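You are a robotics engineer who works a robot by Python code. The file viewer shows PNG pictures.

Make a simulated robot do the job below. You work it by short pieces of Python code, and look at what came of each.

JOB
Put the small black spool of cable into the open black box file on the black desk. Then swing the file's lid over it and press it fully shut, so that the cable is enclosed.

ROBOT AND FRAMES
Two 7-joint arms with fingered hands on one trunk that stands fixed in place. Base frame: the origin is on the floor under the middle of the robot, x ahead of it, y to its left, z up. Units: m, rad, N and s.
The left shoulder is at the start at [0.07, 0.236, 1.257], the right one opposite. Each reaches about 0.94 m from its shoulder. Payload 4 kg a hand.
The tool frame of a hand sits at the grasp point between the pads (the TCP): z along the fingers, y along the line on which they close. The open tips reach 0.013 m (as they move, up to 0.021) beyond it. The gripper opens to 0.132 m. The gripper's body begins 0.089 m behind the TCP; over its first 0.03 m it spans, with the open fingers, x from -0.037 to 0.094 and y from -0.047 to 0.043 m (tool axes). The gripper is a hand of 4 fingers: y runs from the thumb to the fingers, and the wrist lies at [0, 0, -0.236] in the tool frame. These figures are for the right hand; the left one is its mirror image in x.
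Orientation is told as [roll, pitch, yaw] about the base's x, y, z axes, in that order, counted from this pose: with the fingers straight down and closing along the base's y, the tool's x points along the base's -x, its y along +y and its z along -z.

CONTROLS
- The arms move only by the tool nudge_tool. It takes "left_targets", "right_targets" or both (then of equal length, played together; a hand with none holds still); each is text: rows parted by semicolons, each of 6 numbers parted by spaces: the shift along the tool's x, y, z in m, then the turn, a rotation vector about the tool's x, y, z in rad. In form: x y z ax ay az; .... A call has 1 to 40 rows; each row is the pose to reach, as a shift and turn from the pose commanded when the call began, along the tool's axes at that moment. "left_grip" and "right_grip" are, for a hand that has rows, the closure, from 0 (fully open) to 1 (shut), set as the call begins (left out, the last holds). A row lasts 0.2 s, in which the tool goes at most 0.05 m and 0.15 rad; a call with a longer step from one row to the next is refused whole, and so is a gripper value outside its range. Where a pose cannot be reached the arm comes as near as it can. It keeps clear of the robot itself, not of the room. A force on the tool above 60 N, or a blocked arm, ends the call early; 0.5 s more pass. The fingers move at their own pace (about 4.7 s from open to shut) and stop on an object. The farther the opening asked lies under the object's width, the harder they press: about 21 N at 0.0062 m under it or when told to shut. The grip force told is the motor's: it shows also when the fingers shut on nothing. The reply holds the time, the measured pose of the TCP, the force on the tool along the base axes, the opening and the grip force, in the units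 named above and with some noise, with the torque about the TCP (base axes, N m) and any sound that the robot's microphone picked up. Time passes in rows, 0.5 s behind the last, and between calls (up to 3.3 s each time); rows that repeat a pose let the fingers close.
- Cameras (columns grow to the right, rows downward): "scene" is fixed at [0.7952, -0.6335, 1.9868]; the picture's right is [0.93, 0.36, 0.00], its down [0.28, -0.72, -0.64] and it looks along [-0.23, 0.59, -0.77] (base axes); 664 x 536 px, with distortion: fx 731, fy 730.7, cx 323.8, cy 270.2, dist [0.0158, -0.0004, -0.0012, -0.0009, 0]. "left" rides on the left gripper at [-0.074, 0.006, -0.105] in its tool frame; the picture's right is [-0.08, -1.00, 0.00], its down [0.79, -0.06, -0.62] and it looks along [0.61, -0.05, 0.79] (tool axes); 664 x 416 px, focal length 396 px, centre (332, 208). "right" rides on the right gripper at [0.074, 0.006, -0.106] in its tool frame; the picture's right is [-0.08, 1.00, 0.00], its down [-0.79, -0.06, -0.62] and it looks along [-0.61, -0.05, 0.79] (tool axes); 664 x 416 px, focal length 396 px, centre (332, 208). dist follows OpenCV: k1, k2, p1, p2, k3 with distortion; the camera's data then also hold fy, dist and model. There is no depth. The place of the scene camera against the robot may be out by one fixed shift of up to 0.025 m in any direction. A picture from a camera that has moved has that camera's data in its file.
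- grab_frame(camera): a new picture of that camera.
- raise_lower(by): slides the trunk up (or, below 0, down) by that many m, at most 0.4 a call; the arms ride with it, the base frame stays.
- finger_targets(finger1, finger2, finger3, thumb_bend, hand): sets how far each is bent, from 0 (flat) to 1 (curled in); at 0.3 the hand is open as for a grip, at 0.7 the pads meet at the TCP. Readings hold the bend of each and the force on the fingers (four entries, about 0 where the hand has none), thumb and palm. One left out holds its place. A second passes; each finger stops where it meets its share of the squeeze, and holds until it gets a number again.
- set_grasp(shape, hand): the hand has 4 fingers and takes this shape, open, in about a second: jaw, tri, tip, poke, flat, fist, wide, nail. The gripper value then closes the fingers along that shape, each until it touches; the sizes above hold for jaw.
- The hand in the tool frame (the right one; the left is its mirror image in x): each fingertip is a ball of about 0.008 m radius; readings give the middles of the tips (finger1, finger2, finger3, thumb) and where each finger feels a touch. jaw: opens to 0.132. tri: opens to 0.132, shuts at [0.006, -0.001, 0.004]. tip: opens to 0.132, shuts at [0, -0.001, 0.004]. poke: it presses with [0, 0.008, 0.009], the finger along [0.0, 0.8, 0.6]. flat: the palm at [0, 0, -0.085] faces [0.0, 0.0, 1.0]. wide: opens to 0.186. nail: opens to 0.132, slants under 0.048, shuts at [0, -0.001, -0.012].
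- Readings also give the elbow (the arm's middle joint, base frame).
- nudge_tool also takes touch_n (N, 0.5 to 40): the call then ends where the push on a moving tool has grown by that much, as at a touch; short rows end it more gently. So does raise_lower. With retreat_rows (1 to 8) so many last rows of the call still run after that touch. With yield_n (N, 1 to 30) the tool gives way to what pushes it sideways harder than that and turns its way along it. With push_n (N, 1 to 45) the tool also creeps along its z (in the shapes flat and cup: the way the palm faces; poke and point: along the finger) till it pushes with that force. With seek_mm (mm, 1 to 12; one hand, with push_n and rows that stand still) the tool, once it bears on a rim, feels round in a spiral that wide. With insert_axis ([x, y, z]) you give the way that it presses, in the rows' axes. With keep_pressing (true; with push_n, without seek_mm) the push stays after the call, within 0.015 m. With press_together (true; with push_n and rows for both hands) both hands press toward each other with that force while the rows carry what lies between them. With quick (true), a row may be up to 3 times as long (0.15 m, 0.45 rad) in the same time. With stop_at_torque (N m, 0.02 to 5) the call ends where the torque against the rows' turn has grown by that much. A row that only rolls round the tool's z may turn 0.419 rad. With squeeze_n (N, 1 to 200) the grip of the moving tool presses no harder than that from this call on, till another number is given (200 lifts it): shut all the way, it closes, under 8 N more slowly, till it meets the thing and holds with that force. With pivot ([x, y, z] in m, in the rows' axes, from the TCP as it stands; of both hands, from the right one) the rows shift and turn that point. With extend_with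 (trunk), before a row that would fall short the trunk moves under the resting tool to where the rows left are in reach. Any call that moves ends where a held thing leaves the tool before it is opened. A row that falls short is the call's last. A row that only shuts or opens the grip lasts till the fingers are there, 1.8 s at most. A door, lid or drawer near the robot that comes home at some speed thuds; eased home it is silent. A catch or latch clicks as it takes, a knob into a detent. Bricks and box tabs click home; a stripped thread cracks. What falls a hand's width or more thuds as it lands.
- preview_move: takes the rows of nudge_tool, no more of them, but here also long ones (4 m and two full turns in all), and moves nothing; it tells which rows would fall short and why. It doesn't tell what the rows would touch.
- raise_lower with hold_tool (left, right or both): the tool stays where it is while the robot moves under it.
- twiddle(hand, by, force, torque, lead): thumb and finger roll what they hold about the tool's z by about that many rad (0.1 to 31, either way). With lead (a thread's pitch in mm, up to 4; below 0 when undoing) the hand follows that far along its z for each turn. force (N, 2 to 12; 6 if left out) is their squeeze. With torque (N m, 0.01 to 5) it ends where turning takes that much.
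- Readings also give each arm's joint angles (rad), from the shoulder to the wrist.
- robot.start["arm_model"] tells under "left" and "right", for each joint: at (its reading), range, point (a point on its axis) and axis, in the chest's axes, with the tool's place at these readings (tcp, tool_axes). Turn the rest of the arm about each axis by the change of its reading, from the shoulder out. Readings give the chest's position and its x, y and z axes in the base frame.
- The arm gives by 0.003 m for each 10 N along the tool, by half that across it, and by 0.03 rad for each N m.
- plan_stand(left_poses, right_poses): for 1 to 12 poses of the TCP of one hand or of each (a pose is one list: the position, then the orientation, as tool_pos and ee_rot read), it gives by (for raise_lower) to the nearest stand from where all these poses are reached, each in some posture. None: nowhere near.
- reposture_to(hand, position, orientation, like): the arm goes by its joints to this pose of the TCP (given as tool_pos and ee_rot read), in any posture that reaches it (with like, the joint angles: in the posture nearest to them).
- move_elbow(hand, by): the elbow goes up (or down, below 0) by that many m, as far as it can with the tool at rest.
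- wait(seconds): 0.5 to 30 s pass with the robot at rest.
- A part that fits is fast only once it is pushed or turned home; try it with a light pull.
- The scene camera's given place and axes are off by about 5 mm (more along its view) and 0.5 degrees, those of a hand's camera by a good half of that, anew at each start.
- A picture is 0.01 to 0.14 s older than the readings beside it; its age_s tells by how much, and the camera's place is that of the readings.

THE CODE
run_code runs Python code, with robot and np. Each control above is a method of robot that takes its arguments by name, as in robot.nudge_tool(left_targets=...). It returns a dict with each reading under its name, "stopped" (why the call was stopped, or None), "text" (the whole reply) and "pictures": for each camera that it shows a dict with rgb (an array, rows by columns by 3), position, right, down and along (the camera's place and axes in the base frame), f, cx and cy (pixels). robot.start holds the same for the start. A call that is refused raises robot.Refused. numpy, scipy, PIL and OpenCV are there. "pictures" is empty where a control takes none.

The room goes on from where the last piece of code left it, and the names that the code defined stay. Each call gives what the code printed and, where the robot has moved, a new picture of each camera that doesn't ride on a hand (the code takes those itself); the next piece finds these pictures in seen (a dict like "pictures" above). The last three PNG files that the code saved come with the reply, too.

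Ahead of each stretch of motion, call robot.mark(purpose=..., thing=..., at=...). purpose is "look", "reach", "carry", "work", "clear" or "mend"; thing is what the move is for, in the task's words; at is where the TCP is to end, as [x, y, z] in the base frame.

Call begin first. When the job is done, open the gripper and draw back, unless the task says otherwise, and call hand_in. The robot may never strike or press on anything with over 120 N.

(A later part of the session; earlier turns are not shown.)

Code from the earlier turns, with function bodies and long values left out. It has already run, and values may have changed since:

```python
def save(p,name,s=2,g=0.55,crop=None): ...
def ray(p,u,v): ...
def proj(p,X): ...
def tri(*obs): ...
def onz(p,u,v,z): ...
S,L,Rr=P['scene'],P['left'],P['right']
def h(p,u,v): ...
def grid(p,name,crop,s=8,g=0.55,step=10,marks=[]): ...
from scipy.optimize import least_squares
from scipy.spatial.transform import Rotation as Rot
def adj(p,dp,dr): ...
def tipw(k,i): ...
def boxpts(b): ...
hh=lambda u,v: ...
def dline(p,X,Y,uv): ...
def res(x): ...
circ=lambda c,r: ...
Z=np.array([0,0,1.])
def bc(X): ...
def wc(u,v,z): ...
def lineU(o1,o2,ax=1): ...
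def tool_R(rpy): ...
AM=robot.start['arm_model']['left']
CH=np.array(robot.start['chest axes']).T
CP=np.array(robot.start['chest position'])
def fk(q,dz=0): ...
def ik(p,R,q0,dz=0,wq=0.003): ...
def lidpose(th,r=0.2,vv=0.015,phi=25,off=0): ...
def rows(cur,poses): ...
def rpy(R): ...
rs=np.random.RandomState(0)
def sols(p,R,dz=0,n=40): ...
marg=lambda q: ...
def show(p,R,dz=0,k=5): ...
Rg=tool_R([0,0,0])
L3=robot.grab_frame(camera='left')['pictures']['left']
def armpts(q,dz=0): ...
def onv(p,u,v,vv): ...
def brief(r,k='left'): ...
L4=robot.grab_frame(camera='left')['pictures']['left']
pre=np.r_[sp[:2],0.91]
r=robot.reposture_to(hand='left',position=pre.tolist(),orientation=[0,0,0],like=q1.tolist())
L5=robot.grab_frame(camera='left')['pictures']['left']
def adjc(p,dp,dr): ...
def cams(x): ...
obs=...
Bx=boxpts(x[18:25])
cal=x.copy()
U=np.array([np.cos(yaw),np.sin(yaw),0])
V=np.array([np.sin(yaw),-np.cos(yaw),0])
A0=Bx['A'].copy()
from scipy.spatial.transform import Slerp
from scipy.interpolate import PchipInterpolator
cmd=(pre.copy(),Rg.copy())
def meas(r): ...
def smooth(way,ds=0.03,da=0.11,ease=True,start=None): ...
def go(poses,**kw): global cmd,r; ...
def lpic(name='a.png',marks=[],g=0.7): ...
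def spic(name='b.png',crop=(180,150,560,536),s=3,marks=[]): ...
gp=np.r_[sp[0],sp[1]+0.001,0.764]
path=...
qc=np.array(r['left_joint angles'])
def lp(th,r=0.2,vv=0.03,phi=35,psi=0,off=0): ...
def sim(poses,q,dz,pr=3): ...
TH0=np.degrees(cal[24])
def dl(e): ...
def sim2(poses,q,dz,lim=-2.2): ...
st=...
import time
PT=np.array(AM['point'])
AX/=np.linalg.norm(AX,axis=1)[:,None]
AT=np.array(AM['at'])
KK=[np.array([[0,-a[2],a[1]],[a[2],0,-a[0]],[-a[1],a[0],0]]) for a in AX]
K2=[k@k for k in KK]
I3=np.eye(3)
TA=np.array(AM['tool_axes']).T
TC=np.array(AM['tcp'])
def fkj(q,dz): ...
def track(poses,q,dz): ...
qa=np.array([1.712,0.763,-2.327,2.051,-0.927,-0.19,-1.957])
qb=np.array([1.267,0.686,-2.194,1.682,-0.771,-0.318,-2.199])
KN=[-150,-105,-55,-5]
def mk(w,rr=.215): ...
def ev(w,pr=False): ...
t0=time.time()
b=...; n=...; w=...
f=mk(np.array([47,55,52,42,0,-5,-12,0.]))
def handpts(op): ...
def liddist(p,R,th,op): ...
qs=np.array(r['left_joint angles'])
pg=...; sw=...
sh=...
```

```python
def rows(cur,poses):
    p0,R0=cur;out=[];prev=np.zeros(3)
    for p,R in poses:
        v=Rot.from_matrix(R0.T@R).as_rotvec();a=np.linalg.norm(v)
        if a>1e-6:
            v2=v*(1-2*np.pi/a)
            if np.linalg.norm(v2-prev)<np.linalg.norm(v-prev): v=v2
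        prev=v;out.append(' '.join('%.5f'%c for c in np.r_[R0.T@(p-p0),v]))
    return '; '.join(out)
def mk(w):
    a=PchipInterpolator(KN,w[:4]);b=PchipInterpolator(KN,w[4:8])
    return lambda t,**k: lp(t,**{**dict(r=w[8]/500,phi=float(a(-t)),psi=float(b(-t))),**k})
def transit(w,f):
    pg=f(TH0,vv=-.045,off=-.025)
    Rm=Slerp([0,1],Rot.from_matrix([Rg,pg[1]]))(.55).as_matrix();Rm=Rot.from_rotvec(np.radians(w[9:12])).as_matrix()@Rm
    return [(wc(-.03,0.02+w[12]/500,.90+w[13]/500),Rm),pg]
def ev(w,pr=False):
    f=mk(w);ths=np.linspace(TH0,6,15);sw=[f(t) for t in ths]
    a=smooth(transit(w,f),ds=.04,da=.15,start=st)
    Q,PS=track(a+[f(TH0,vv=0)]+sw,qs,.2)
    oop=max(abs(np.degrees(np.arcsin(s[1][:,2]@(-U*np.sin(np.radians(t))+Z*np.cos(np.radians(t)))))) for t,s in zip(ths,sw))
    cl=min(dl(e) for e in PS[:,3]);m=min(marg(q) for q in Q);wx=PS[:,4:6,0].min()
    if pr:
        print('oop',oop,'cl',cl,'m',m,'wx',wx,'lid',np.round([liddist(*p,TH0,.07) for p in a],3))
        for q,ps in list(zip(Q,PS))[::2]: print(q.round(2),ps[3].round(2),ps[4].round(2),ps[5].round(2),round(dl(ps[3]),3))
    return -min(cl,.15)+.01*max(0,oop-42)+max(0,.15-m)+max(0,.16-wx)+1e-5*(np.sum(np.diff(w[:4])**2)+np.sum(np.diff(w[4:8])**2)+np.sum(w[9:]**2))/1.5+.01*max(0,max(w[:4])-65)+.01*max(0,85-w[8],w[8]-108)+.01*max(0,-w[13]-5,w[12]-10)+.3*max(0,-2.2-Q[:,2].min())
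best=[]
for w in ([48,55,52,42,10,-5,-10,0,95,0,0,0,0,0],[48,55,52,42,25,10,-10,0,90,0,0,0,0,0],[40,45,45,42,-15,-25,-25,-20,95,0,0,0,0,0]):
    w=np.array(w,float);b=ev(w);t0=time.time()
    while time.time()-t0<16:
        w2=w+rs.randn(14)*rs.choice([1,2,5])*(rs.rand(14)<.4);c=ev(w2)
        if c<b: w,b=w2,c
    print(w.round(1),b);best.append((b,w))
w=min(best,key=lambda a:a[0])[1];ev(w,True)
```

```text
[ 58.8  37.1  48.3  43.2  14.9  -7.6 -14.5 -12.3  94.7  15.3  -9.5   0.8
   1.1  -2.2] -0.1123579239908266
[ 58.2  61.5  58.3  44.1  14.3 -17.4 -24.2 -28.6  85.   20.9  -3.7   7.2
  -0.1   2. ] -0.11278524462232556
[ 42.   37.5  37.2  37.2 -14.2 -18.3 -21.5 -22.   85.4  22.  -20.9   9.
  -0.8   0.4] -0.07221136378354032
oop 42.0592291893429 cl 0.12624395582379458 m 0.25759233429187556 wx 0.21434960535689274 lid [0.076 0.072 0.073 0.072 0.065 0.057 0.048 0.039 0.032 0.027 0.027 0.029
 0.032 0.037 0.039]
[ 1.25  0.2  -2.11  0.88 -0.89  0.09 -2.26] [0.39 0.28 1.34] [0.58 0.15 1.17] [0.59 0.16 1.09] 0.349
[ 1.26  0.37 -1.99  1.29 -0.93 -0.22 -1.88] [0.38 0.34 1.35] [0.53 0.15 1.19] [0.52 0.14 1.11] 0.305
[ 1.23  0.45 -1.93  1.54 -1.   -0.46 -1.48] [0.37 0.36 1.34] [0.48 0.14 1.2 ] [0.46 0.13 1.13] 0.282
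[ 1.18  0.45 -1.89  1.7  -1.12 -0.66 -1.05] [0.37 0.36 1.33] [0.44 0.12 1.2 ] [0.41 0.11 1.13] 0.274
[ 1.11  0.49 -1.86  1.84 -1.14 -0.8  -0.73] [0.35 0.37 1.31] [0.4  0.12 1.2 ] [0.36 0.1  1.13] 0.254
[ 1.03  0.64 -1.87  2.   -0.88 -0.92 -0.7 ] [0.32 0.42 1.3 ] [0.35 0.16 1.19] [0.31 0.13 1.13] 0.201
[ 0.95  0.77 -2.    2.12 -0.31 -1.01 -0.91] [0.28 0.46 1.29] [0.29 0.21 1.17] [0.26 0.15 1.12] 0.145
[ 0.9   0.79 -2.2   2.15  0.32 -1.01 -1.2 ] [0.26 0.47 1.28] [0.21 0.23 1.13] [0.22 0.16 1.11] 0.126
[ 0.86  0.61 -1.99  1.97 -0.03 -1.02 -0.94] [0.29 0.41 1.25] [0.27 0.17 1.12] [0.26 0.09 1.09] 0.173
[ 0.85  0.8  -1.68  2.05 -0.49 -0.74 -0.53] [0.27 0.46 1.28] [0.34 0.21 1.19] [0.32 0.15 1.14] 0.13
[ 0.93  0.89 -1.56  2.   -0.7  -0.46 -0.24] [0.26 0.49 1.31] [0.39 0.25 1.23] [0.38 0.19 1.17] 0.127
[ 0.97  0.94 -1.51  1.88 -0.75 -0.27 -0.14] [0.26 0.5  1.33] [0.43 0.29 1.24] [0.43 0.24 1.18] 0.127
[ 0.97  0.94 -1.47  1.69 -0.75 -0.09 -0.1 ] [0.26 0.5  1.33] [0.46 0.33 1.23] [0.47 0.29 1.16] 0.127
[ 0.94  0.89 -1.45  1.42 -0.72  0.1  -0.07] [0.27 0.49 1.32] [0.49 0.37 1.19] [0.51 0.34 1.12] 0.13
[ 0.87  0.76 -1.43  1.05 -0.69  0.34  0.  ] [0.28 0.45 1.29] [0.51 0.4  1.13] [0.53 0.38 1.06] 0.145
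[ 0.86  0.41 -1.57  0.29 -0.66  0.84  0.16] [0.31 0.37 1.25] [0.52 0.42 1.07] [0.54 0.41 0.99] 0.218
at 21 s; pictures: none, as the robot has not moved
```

```python
HP={}
def liddist(p,R,th,op):
    if op not in HP: h_=handpts(op);HP[op]=(np.array([a for a,b in h_]),np.array([b for a,b in h_]))
    c,rad=HP[op];t=np.radians(th);l=U*np.cos(t)+Z*np.sin(t);n=-U*np.sin(t)+Z*np.cos(t)
    d=p+c@R.T-A0;a,b,h_=d@l,d@V,d@n
    return (np.sqrt(np.maximum(0,np.maximum(-a,a-.25))**2+np.maximum(0,-b)**2+np.maximum(0,abs(h_)-.0015)**2)-rad).min()
def transit(w,f):
    pg=f(TH0,vv=-.045,off=-.03)
    Rm=Slerp([0,1],Rot.from_matrix([Rg,pg[1]]))(.55).as_matrix();Rm=Rot.from_rotvec(np.radians(w[9:12])).as_matrix()@Rm
    return [(wc(-.03,0.02+w[12]/500,.915+w[13]/500),Rm),pg]
def ev(w,pr=False):
    f=mk(w);ths=np.linspace(TH0,6,15);sw=[f(t) for t in ths]
    a=smooth(transit(w,f),ds=.04,da=.15,start=st)
    Q,PS=track(a+[f(TH0,vv=0)]+sw,qs,.2)
    oop=max(abs(np.degrees(np.arcsin(s[1][:,2]@(-U*np.sin(np.radians(t))+Z*np.cos(np.radians(t)))))) for t,s in zip(ths,sw))
    cl=min(dl(e) for e in PS[:,3]);m=min(marg(q) for q in Q);wx=PS[:,4:6,0].min();ld=[liddist(*s,t,.022) for s,t in zip(sw,ths)]
    if pr:
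        print('oop',oop,'cl',cl,'m',m,'wx',wx,'lid',np.round([liddist(*p,TH0,.07) for p in a],3),np.round(ld,4))
        for q,ps in list(zip(Q,PS))[::2]: print(q.round(2),ps[3].round(2),ps[4].round(2),ps[5].round(2),round(dl(ps[3]),3))
    return -min(cl,.15)+.01*max(0,oop-42)+max(0,.2-m)+max(0,.16-wx)+1e-5*(np.sum(np.diff(w[:4])**2)+np.sum(np.diff(w[4:8])**2)+np.sum(w[9:]**2))+.01*max(0,max(w[:4])-60)+.01*max(0,102-w[8],w[8]-109)+.01*max(0,-w[13]-5,w[12]-10)+.3*max(0,-2.2-Q[:,2].min())+20*max(0,.0015-min(ld))+.2*max(0,.75-Q[:,3].min())
best=[]
for w in ([58,60,56,43,14,-15,-20,-12,104,20,-4,7,0,2],[55,45,48,43,15,-8,-14,-12,104,15,-9,1,0,0]):
    w=np.array(w,float);b=ev(w);t0=time.time()
    while time.time()-t0<20:
        w2=w+rs.randn(14)*rs.choice([.5,2,4])*(rs.rand(14)<.4);c=ev(w2)
        if c<b: w,b=w2,c
    print(w.round(1),b);best.append((b,w))
w=min(best,key=lambda a:a[0])[1];ev(w,True)
f=mk(w);sh=lambda ps:[(p-[0,0,.08],R) for p,R in ps]
print(robot.preview_move(left_targets=rows(cmd,sh(smooth(transit(w,f),ds=.04,da=.15,start=st)+[f(t) for t in np.linspace(TH0,5,18)]+[f(2,vv=0)])))['text'])
```

```text
[ 55.9  49.5  51.5  41.8   9.2 -10.7  -6.9  -7.1 103.   19.   -5.6   2.4
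   3.1  -2.3] -0.09445437717088888
[ 57.   34.3  47.   42.8  11.3  -3.3 -10.2  -8.9 105.2  13.1  -8.4   0.8
   6.   -1.7] -0.10173780194086765
oop 41.91366512523082 cl 0.11423945070812218 m 0.2819294830689123 wx 0.180514445231379 lid [0.076 0.074 0.076 0.07  0.062 0.053 0.043 0.035 0.029 0.026 0.027 0.03
 0.036 0.04 ] [0.0015 0.0051 0.007  0.0082 0.009  0.0095 0.0101 0.0103 0.0094 0.0082
 0.0067 0.0051 0.0037 0.0025 0.0021]
[ 1.25  0.21 -2.1   0.9  -0.88  0.09 -2.27] [0.39 0.28 1.34] [0.58 0.15 1.17] [0.59 0.16 1.09] 0.346
[ 1.25  0.43 -1.97  1.34 -0.87 -0.22 -1.91] [0.38 0.36 1.35] [0.52 0.17 1.19] [0.52 0.15 1.12] 0.291
[ 1.21  0.55 -1.91  1.64 -0.86 -0.49 -1.57] [0.36 0.39 1.34] [0.46 0.17 1.2 ] [0.45 0.15 1.13] 0.253
[ 1.14  0.59 -1.88  1.85 -0.87 -0.76 -1.22] [0.34 0.41 1.32] [0.41 0.16 1.2 ] [0.38 0.13 1.14] 0.229
[ 1.06  0.68 -1.86  2.01 -0.75 -0.88 -1.04] [0.32 0.43 1.31] [0.36 0.17 1.2 ] [0.33 0.13 1.14] 0.193
[ 0.95  0.78 -1.9   2.15 -0.44 -0.99 -1.03] [0.28 0.46 1.29] [0.3  0.2  1.19] [0.27 0.14 1.14] 0.148
[ 0.86  0.8  -2.13  2.23  0.3  -1.06 -1.34] [0.25 0.47 1.28] [0.21 0.22 1.15] [0.21 0.15 1.14] 0.114
[ 0.8   0.65 -2.09  2.09  0.31 -1.08 -1.25] [0.27 0.42 1.24] [0.22 0.17 1.12] [0.22 0.1  1.11] 0.154
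[ 0.9   0.67 -2.17  2.11  0.49 -0.94 -1.27] [0.28 0.44 1.27] [0.22 0.2  1.13] [0.24 0.12 1.12] 0.155
[ 0.98  0.91 -2.19  2.15  0.53 -0.57 -1.1 ] [0.25 0.49 1.31] [0.24 0.27 1.15] [0.26 0.2  1.13] 0.114
[ 1.12  1.07 -2.15  2.09  0.29 -0.3  -0.63] [0.23 0.53 1.36] [0.29 0.33 1.18] [0.32 0.26 1.15] 0.124
[ 1.27  1.11 -2.09  1.95 -0.03 -0.12 -0.17] [0.23 0.54 1.39] [0.37 0.36 1.21] [0.4  0.31 1.17] 0.149
[ 1.29  1.04 -2.05  1.71 -0.17  0.06  0.12] [0.26 0.52 1.39] [0.43 0.39 1.21] [0.46 0.35 1.15] 0.161
[ 1.17  0.93 -1.99  1.4  -0.13  0.24  0.37] [0.27 0.5  1.36] [0.46 0.41 1.16] [0.5  0.39 1.1 ] 0.154
[ 0.96  0.77 -1.87  1.01 -0.06  0.43  0.69] [0.28 0.46 1.3 ] [0.47 0.43 1.09] [0.51 0.41 1.02] 0.148
every row is in reach
left fingertips at the last pose, as now bent (base frame): [[0.59, 0.276, 0.736], [0.612, 0.283, 0.745], [0.629, 0.3, 0.739], [0.589, 0.32, 0.699]]
at 21 s; pictures: scene
```

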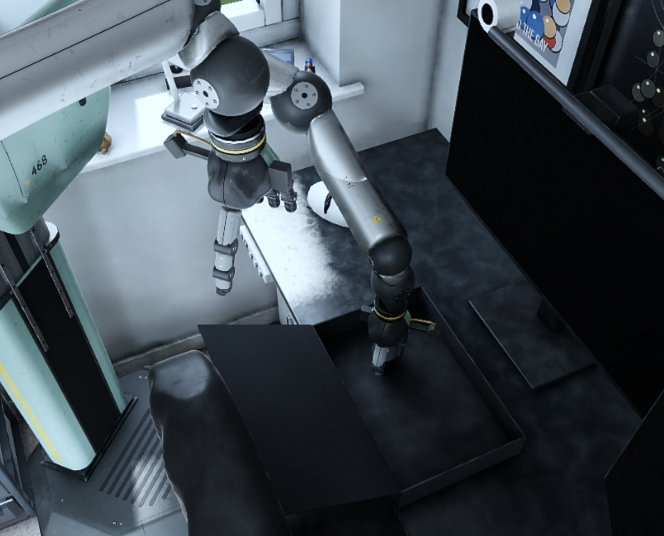

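```python
w[13]=4;f=mk(w);RL=w[8]/500
cmd=(wc(.11,.105,.766),Rg)
robot.mark(purpose='clear',thing='small black spool of cable',at=wc(.11,.105,.846).tolist())
go([cmd],left_grip=0.44);print(r['left_grip_width'],r['left_finger forces'],r['stopped'])
assert r['left_grip_width']>0.062
r=robot.raise_lower(by=0.08);brief(r);assert not r['stopped']
cmd=(cmd[0]+[0,0,.08],Rg)
robot.mark(purpose='reach',thing="the box file's lid",at=f(TH0)[0].tolist())
go(smooth(transit(w,f),ds=.03,da=.125));brief(r);print(cmd[0],rpy(cmd[1]))
L7=lpic(marks=list(Bx.values()));S7=spic();
```

```text
0.0751 [0.1, 0.0, 0.1, 0.1, 0.1, 0.1] None
time: 24.0
left_tool_pos: [0.6029, 0.1588, 0.8458]
left_ee_rot: [0.003, -0.001, 0.0]
left_force: [0.9, -0.8, 0.3]
left_torque: [0.01, -0.01, 0.0]
left_grip_width: 0.0753
left_grip_force: 0.1
left_shape: jaw
left_bend: [0.48, 0.48, 0.48, 0.47]
left_finger forces: [0.1, 0.0, 0.0, 0.0, 0.1, 0.1]
left_fingertips: [[-0.0226, 0.0451, 0.005], [0.0, 0.0455, 0.0046], [0.0232, 0.0458, 0.0048], [-0.0002, -0.0468, 0.0041]]
left_joint angles: [1.239, 0.154, -2.142, 0.787, -0.89, 0.159, -2.353]
left_elbow: [0.3953, 0.2622, 1.3288]
trunk travel left (down, up): [-0.938, 0.002]
chest position: [0.0067, -0.0004, 1.4587]
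stops so far: 1
time: 27.7
left_tool_pos: [0.2994, 0.0693, 0.9326]
left_ee_rot: [-0.452, 0.374, 1.619]
left_force: [0.5, 0.3, 1.0]
left_torque: [0.01, -0.04, 0.02]
left_grip_width: 0.0748
left_grip_force: 0.0
left_shape: jaw
left_bend: [0.48, 0.48, 0.48, 0.47]
left_finger forces: [0.0, 0.0, 0.0, 0.0, 0.0, 0.0]
left_fingertips: [[-0.0226, 0.0451, 0.005], [0.0, 0.0455, 0.0046], [0.0232, 0.0458, 0.0048], [-0.0002, -0.0468, 0.0041]]
left_joint angles: [0.826, 0.77, -2.213, 2.238, 0.571, -1.065, -1.478]
left_elbow: [0.2524, 0.4582, 1.2663]
left joints allow a turn about the tool's z of: [1.92, -5.76]
trunk travel left (down, up): [-0.938, 0.002]
chest position: [0.0037, 0.0002, 1.4578]
stops so far: 1
[0.3009 0.0688 0.9316] [-0.4552  0.374   1.6202]
at 28 s; pictures: scene, a.png, b.png
```

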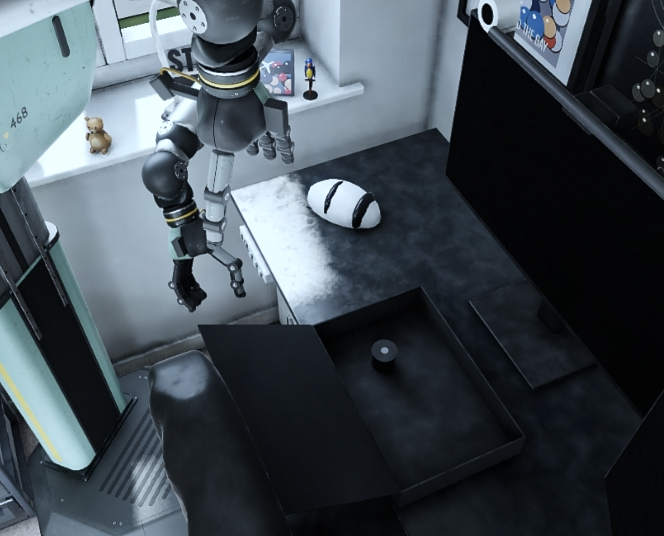

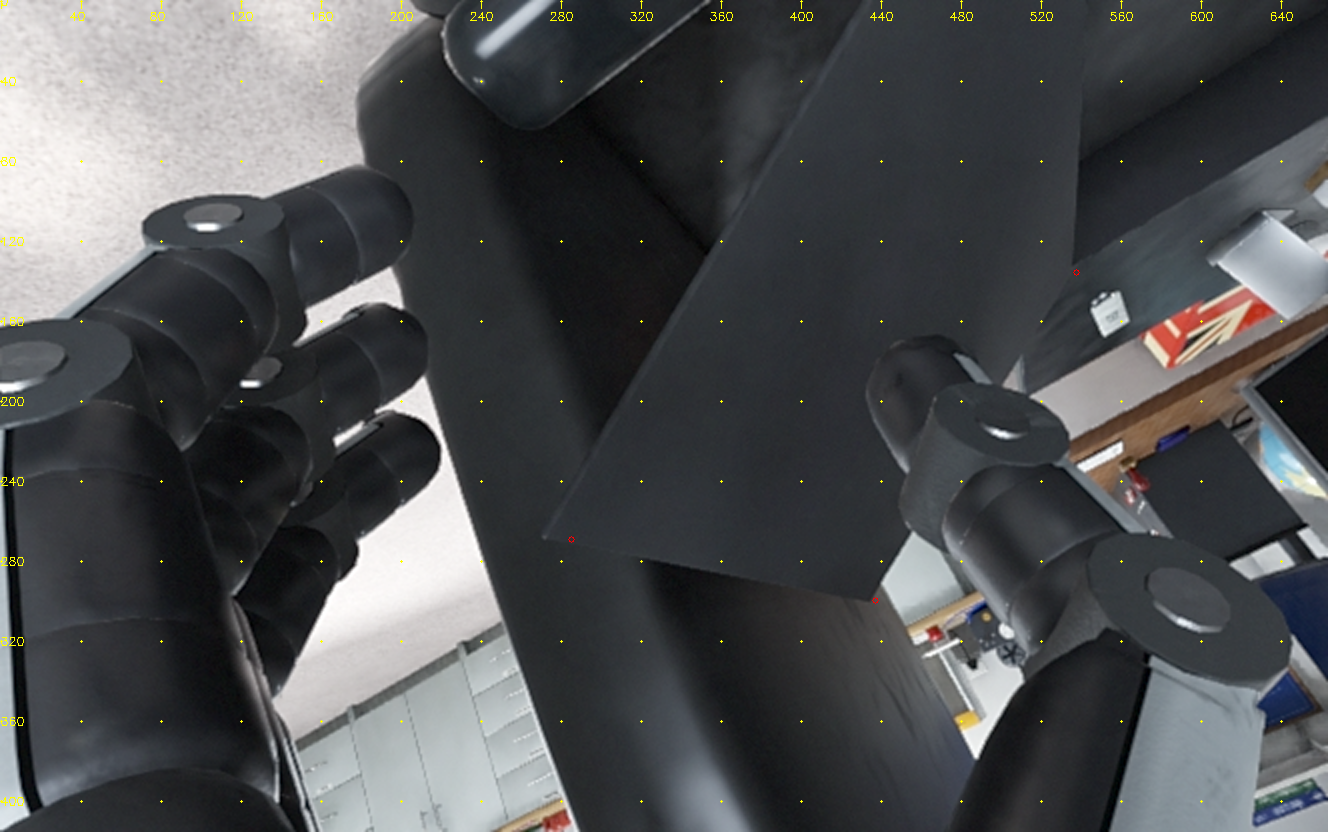

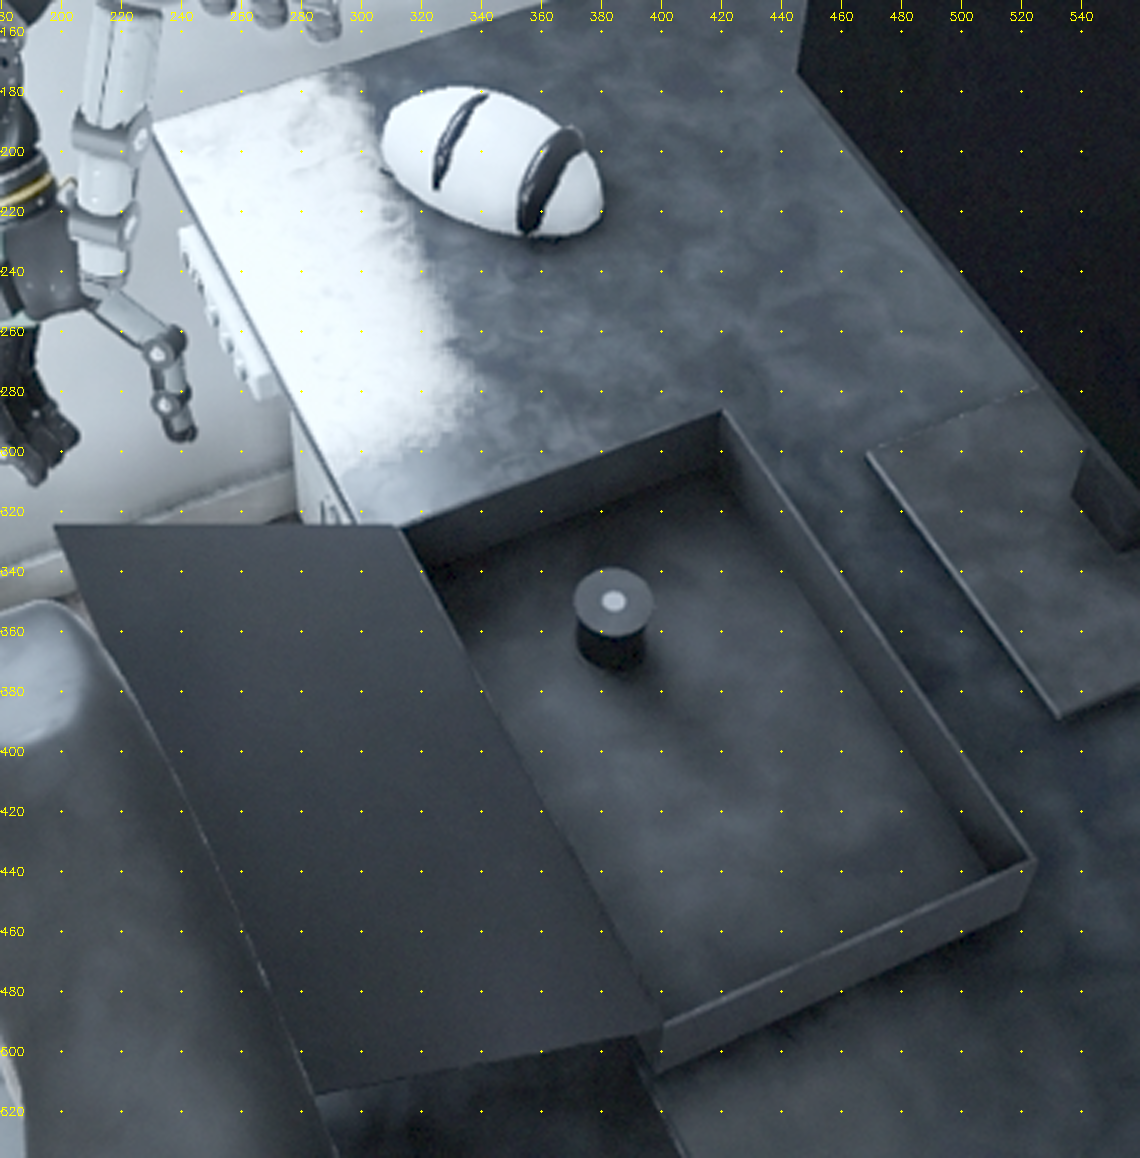

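```python
L7r=robot.grab_frame(camera='left')['pictures']['left']
pm,Rm=meas(r);T7=[pm+Rm@np.array(t) for t in r['left_fingertips']]
print([proj(L7r,t).round(1) for t in T7],[proj(L7,t).round(1) for t in T7])
def cams(x): return [adj(S,x[0:3],x[3:6]),adjc(L,x[6:9],x[9:12]),adj(Rr,x[12:15],x[15:18])]+[adjc(p,x[6:9],x[9:12]) for p in (L3,L4,L5,L7r)]
obs+=[('E',6,(270.5,268)),('F',6,(435,299.5)),('D',6,(536,133))]
sol=least_squares(res,cal,loss='soft_l1');x=sol.x
print(x[:18].reshape(3,6),x[18:25],x[25:]);print(res(x).round(1))
Bn=boxpts(x[18:25]);print({k:bc(v) for k,v in Bn.items()});C=cams(x)
X,e=tri(*[(C[i],*uv) for n,i,uv in obs if n=='E']);print('E',bc(X),e,bc(Bx['E']))
X,e=tri(*[(C[i],*uv) for n,i,uv in obs if n=='A']);print('A',bc(X),e)
grid(C[6],'a.png',(120,40,560,340),3,0.5,step=20,marks=T7+list(Bn.values()))
grid(S7,'b.png',(120,0,320,120),6,1.0,step=20,marks=[np.array(r['left_elbow'])]);
```

```text
[array([187.5, 108.3]), array([196. , 173.3]), array([203.8, 226.3]), array([472. , 191.5])] [array([192. , 126.9]), array([199.4, 188.4]), array([206.3, 238.7]), array([467.4, 205.8])]
[[-0.0109  0.0122 -0.0041  0.0015  0.0146 -0.0044]
 [ 0.0012 -0.0012 -0.0006  0.0004  0.0055  0.0008]
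 [-0.0039  0.0002  0.0003  0.0057  0.0003 -0.0033]] [0.4458 0.1531 0.8005 0.784  0.3771 0.2498 2.6129] [0.4064 0.2425 0.7844]
[ 0.1  0.2  0.7  0.   1.2  0.4  0.5  0.5 -0.9 -0.4 -0.   0.2  0.1  0.
 -1.8  0.   0.  -2.5  0.8 -0.6 -1.  -0.5 -1.1  0.7  1.2 -1.6  0.8  0.5
  0.   2.4 -1.7 -0.7  0.2 -0.5  0.4  0.5  0.8 -0.7 -0.6  0.4 -2.8  2.3
 -0.4  1.2 -0.6 -0.7  1.   0.2 -0.   1.  -0.4 -0.8  1.1 -0.2 -0.5  0.1
 -0.2 -0.5  0.9 -0.2 -0.7 -0.2 -0.2  0.8  0.4 -0.4 -0.3  3.  -0.6 -0.7
  0.8 -0.3  0.3  2.4 -0.7  0.4 -0.4 -0.2  0.1  1.1  0.2 -1.3  0.1  0.1
  1.1  0.1 -0.7]
{'A': array([-0.0043, -0.0023,  0.8005]), 'B': array([ 0.2454, -0.0022,  0.8005]), 'C': array([0.2453, 0.3749, 0.8005]), 'D': array([-0.0045,  0.3748,  0.8005]), 'E': array([-0.22  , -0.0024,  0.9265]), 'F': array([-0.2202,  0.3747,  0.9265])}
E [-0.2189 -0.0026  0.9271] [0.0012, 0.0015, 0.0015, 0.0013] [-0.2157 -0.      0.9257]
A [-0.0026 -0.0019  0.8026] [0.0023, 0.003, 0.0025, 0.0008, 0.0013]
at 28 s; pictures: a.png, b.png
```

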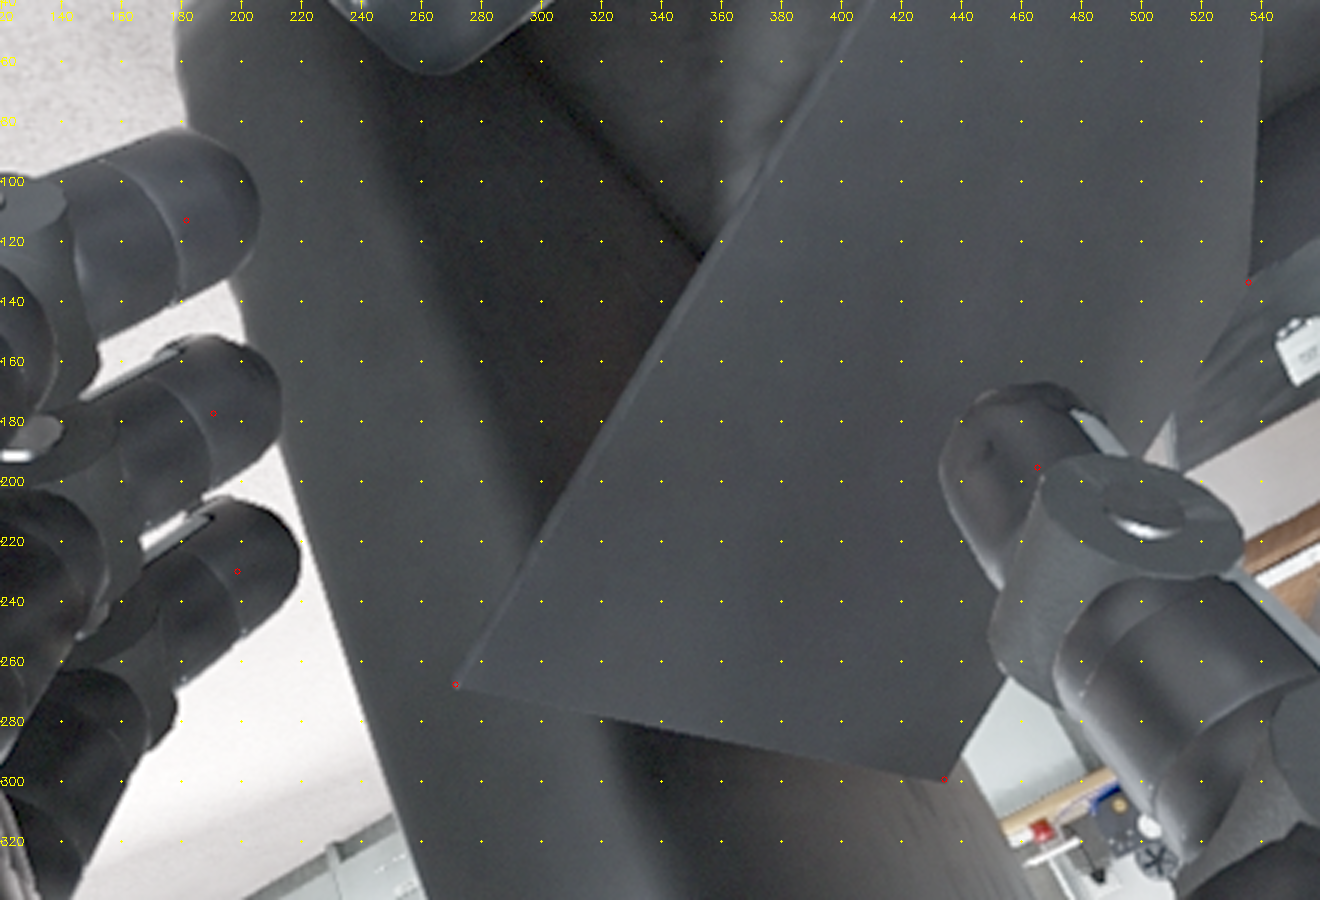

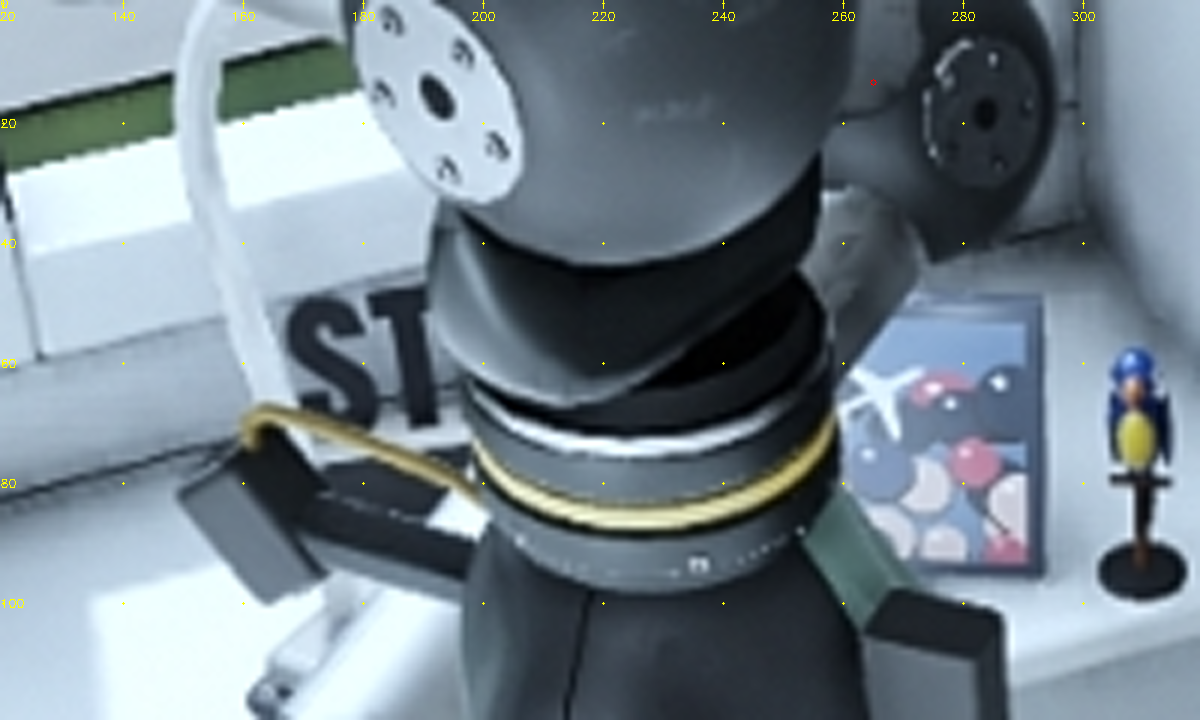

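```python
cal=x.copy();Bx=Bn;A0=Bx['A'].copy();yaw=x[21];U=np.array([np.cos(yaw),np.sin(yaw),0]);V=np.array([np.sin(yaw),-np.cos(yaw),0]);TH0=np.degrees(x[24])
a=smooth([f(TH0,vv=-.008,off=-.004),f(TH0)],ds=.02)
print([round(liddist(*p,TH0,round(max(.024,.075-.028*(.25+.2*(i+1))),3)),4) for i,p in enumerate(a)],liddist(*a[-1],TH0,.024))
robot.mark(purpose='reach',thing="the box file's lid",at=f(TH0)[0].tolist())
go(a,left_grip=0.82);brief(r)
L8=lpic('c.png')
def arc(t0,t1,step=5):
    n=int(np.ceil(abs(t1-t0)/step))+1;ww=np.ones(n);ww[0]=ww[-1]=.5
    return t0+(t1-t0)*np.cumsum(ww)/ww.sum()
def lidm(t):
    l=U*np.cos(np.radians(t))+Z*np.sin(np.radians(t));return [A0+l*.25,A0+l*.25+V*.377,A0,A0+V*.377]
if not r['stopped'] and np.linalg.norm(r['left_force'])<4:
    robot.mark(purpose='work',thing="swing the box file's lid over the spool",at=f(6)[0].tolist())
    go([f(t) for t in arc(TH0,112,4)]);brief(r)
    L9=lpic(marks=lidm(112));S9=spic(marks=lidm(112)+[Bx['B'],Bx['C']])
```

```text
[np.float64(0.0303), np.float64(0.0212), np.float64(0.0156), np.float64(0.0093), np.float64(0.0069), np.float64(0.0029)] 0.0016887950753356196
time: 30.1
left_tool_pos: [0.3392, 0.0037, 0.9081]
left_ee_rot: [-0.455, 0.375, 1.62]
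left_force: [0.2, -0.1, -1.0]
left_torque: [-0.01, 0.02, 0.03]
left_grip_width: 0.0242
left_grip_force: 0.1
left_shape: jaw
left_bend: [0.63, 0.63, 0.63, 0.63]
left_finger forces: [0.0, 0.0, 0.0, 0.0, 0.0, 0.1]
left_fingertips: [[-0.0231, 0.0206, 0.0053], [-0.0005, 0.0199, 0.0049], [0.0229, 0.0205, 0.0054], [0.0, -0.0214, 0.003]]
left_joint angles: [0.735, 0.613, -1.941, 2.056, 0.171, -1.1, -1.215]
left_elbow: [0.2638, 0.413, 1.2295]
left joints allow a turn about the tool's z of: [2.967, -4.712]
trunk travel left (down, up): [-0.938, 0.002]
chest position: [0.0034, -0.0001, 1.458]
stops so far: 1
time: 32.7
left_tool_pos: [0.4102, 0.0761, 0.9961]
left_ee_rot: [-0.401, 0.894, 1.827]
left_force: [-0.4, -0.1, 0.9]
left_torque: [-0.03, 0.03, -0.01]
left_grip_width: 0.0241
left_grip_force: 0.1
left_shape: jaw
left_bend: [0.63, 0.63, 0.63, 0.63]
left_finger forces: [0.1, 0.0, 0.2, 0.1, 0.0, 0.0]
left_fingertips: [[-0.0231, 0.0206, 0.0053], [-0.0005, 0.0199, 0.0049], [0.0229, 0.0205, 0.0054], [0.0, -0.0214, 0.003]]
left_joint angles: [0.918, 1.005, -2.07, 2.161, 0.431, -0.469, -1.012]
left_elbow: [0.2273, 0.512, 1.3214]
left joints allow a turn about the tool's z of: [2.094, -4.014]
trunk travel left (down, up): [-0.938, 0.002]
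chest position: [0.0045, 0.0032, 1.4594]
stops so far: 1
at 33 s; pictures: scene, c.png, a.png, b.png
```

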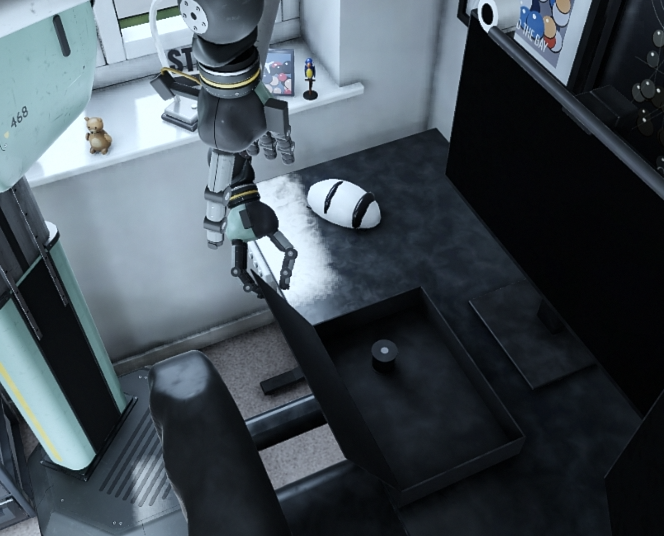

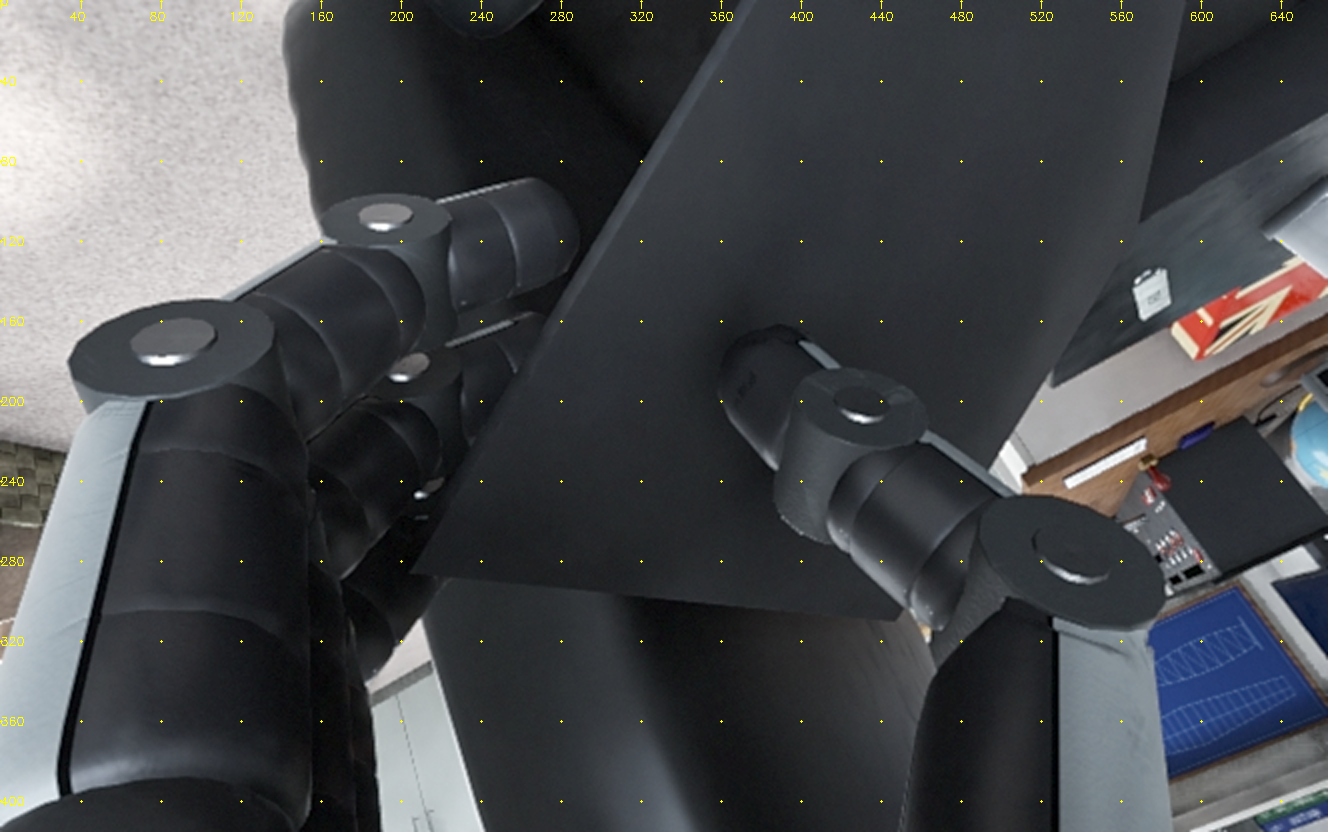

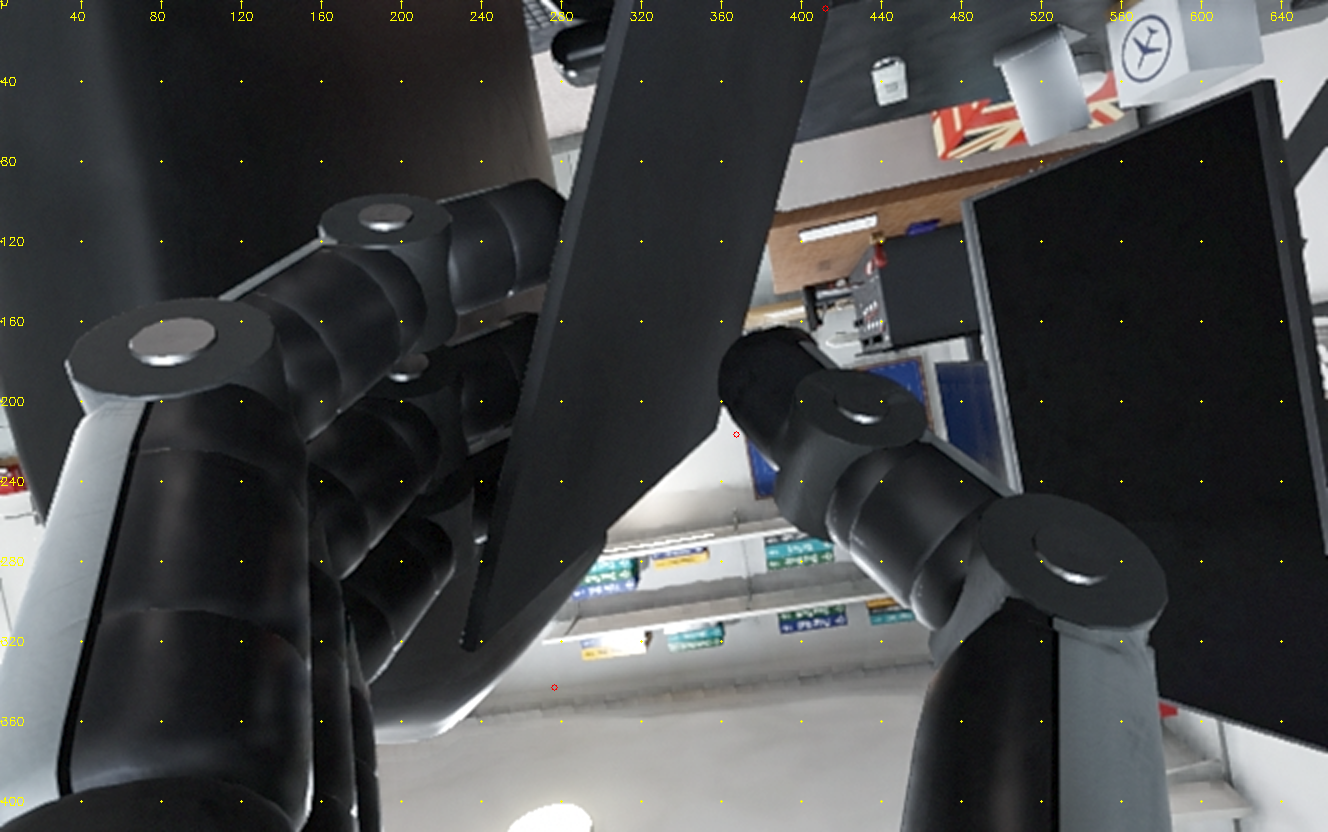

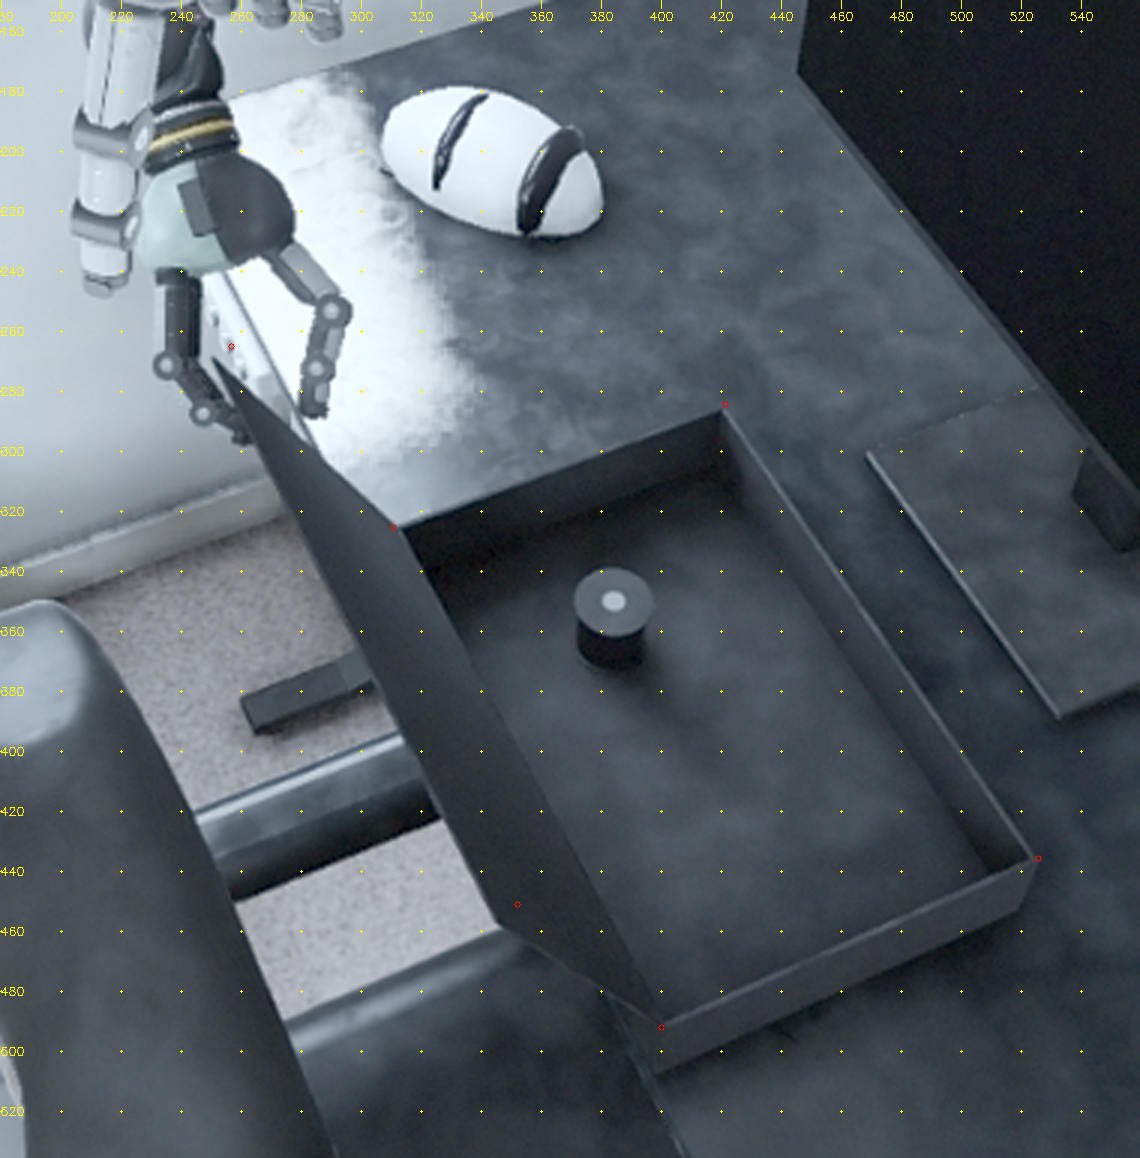

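```python
ps=[f(t) for t in arc(112,12,4.5)]
Q,PS=track(ps,np.array(r['left_joint angles']),.2);print(min(dl(e) for e in PS[:,3]),Q[-1])
pv=robot.preview_move(left_targets=rows(cmd,ps))['text'];print(pv)
assert pv.startswith('every') and min(dl(e) for e in PS[:,3])>0.085
go(ps);brief(r)
L10=lpic(marks=lidm(12)+[Bx['B'],Bx['C']],g=0.5);S10=spic(marks=lidm(12)+[Bx['B'],Bx['C']])
```

```text
0.0939793925828156 [ 0.8703  0.7479 -1.7237  0.9405 -0.1327  0.4576  0.6867]
every row is in reach
left fingertips at the last pose, as now bent (base frame): [[0.597, 0.251, 0.85], [0.618, 0.26, 0.855], [0.639, 0.27, 0.859], [0.61, 0.29, 0.828]]
time: 38.6
left_tool_pos: [0.6114, 0.2764, 0.8445]
left_ee_rot: [0.777, 0.196, -2.716]
left_force: [-0.7, 0.3, -1.0]
left_torque: [0.0, -0.01, 0.03]
left_grip_width: 0.023
left_grip_force: 0.1
left_shape: jaw
left_bend: [0.63, 0.63, 0.63, 0.63]
left_finger forces: [0.0, 0.0, 0.0, 0.1, 0.4, 0.1]
left_fingertips: [[-0.0231, 0.0206, 0.0053], [-0.0005, 0.0199, 0.0049], [0.0229, 0.0205, 0.0054], [0.0009, -0.0233, 0.004]]
left_touch: [-, -, -, [0.0008, -0.0243, -0.0204]]
left_joint angles: [0.864, 0.768, -1.71, 0.981, -0.138, 0.433, 0.675]
left_elbow: [0.275, 0.4569, 1.2818]
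left joints allow a turn about the tool's z of: [4.189, -6.283]
trunk travel left (down, up): [-0.938, 0.002]
chest position: [0.0056, 0.0012, 1.4601]
stops so far: 1
at 39 s; pictures: scene, a.png, b.png
```

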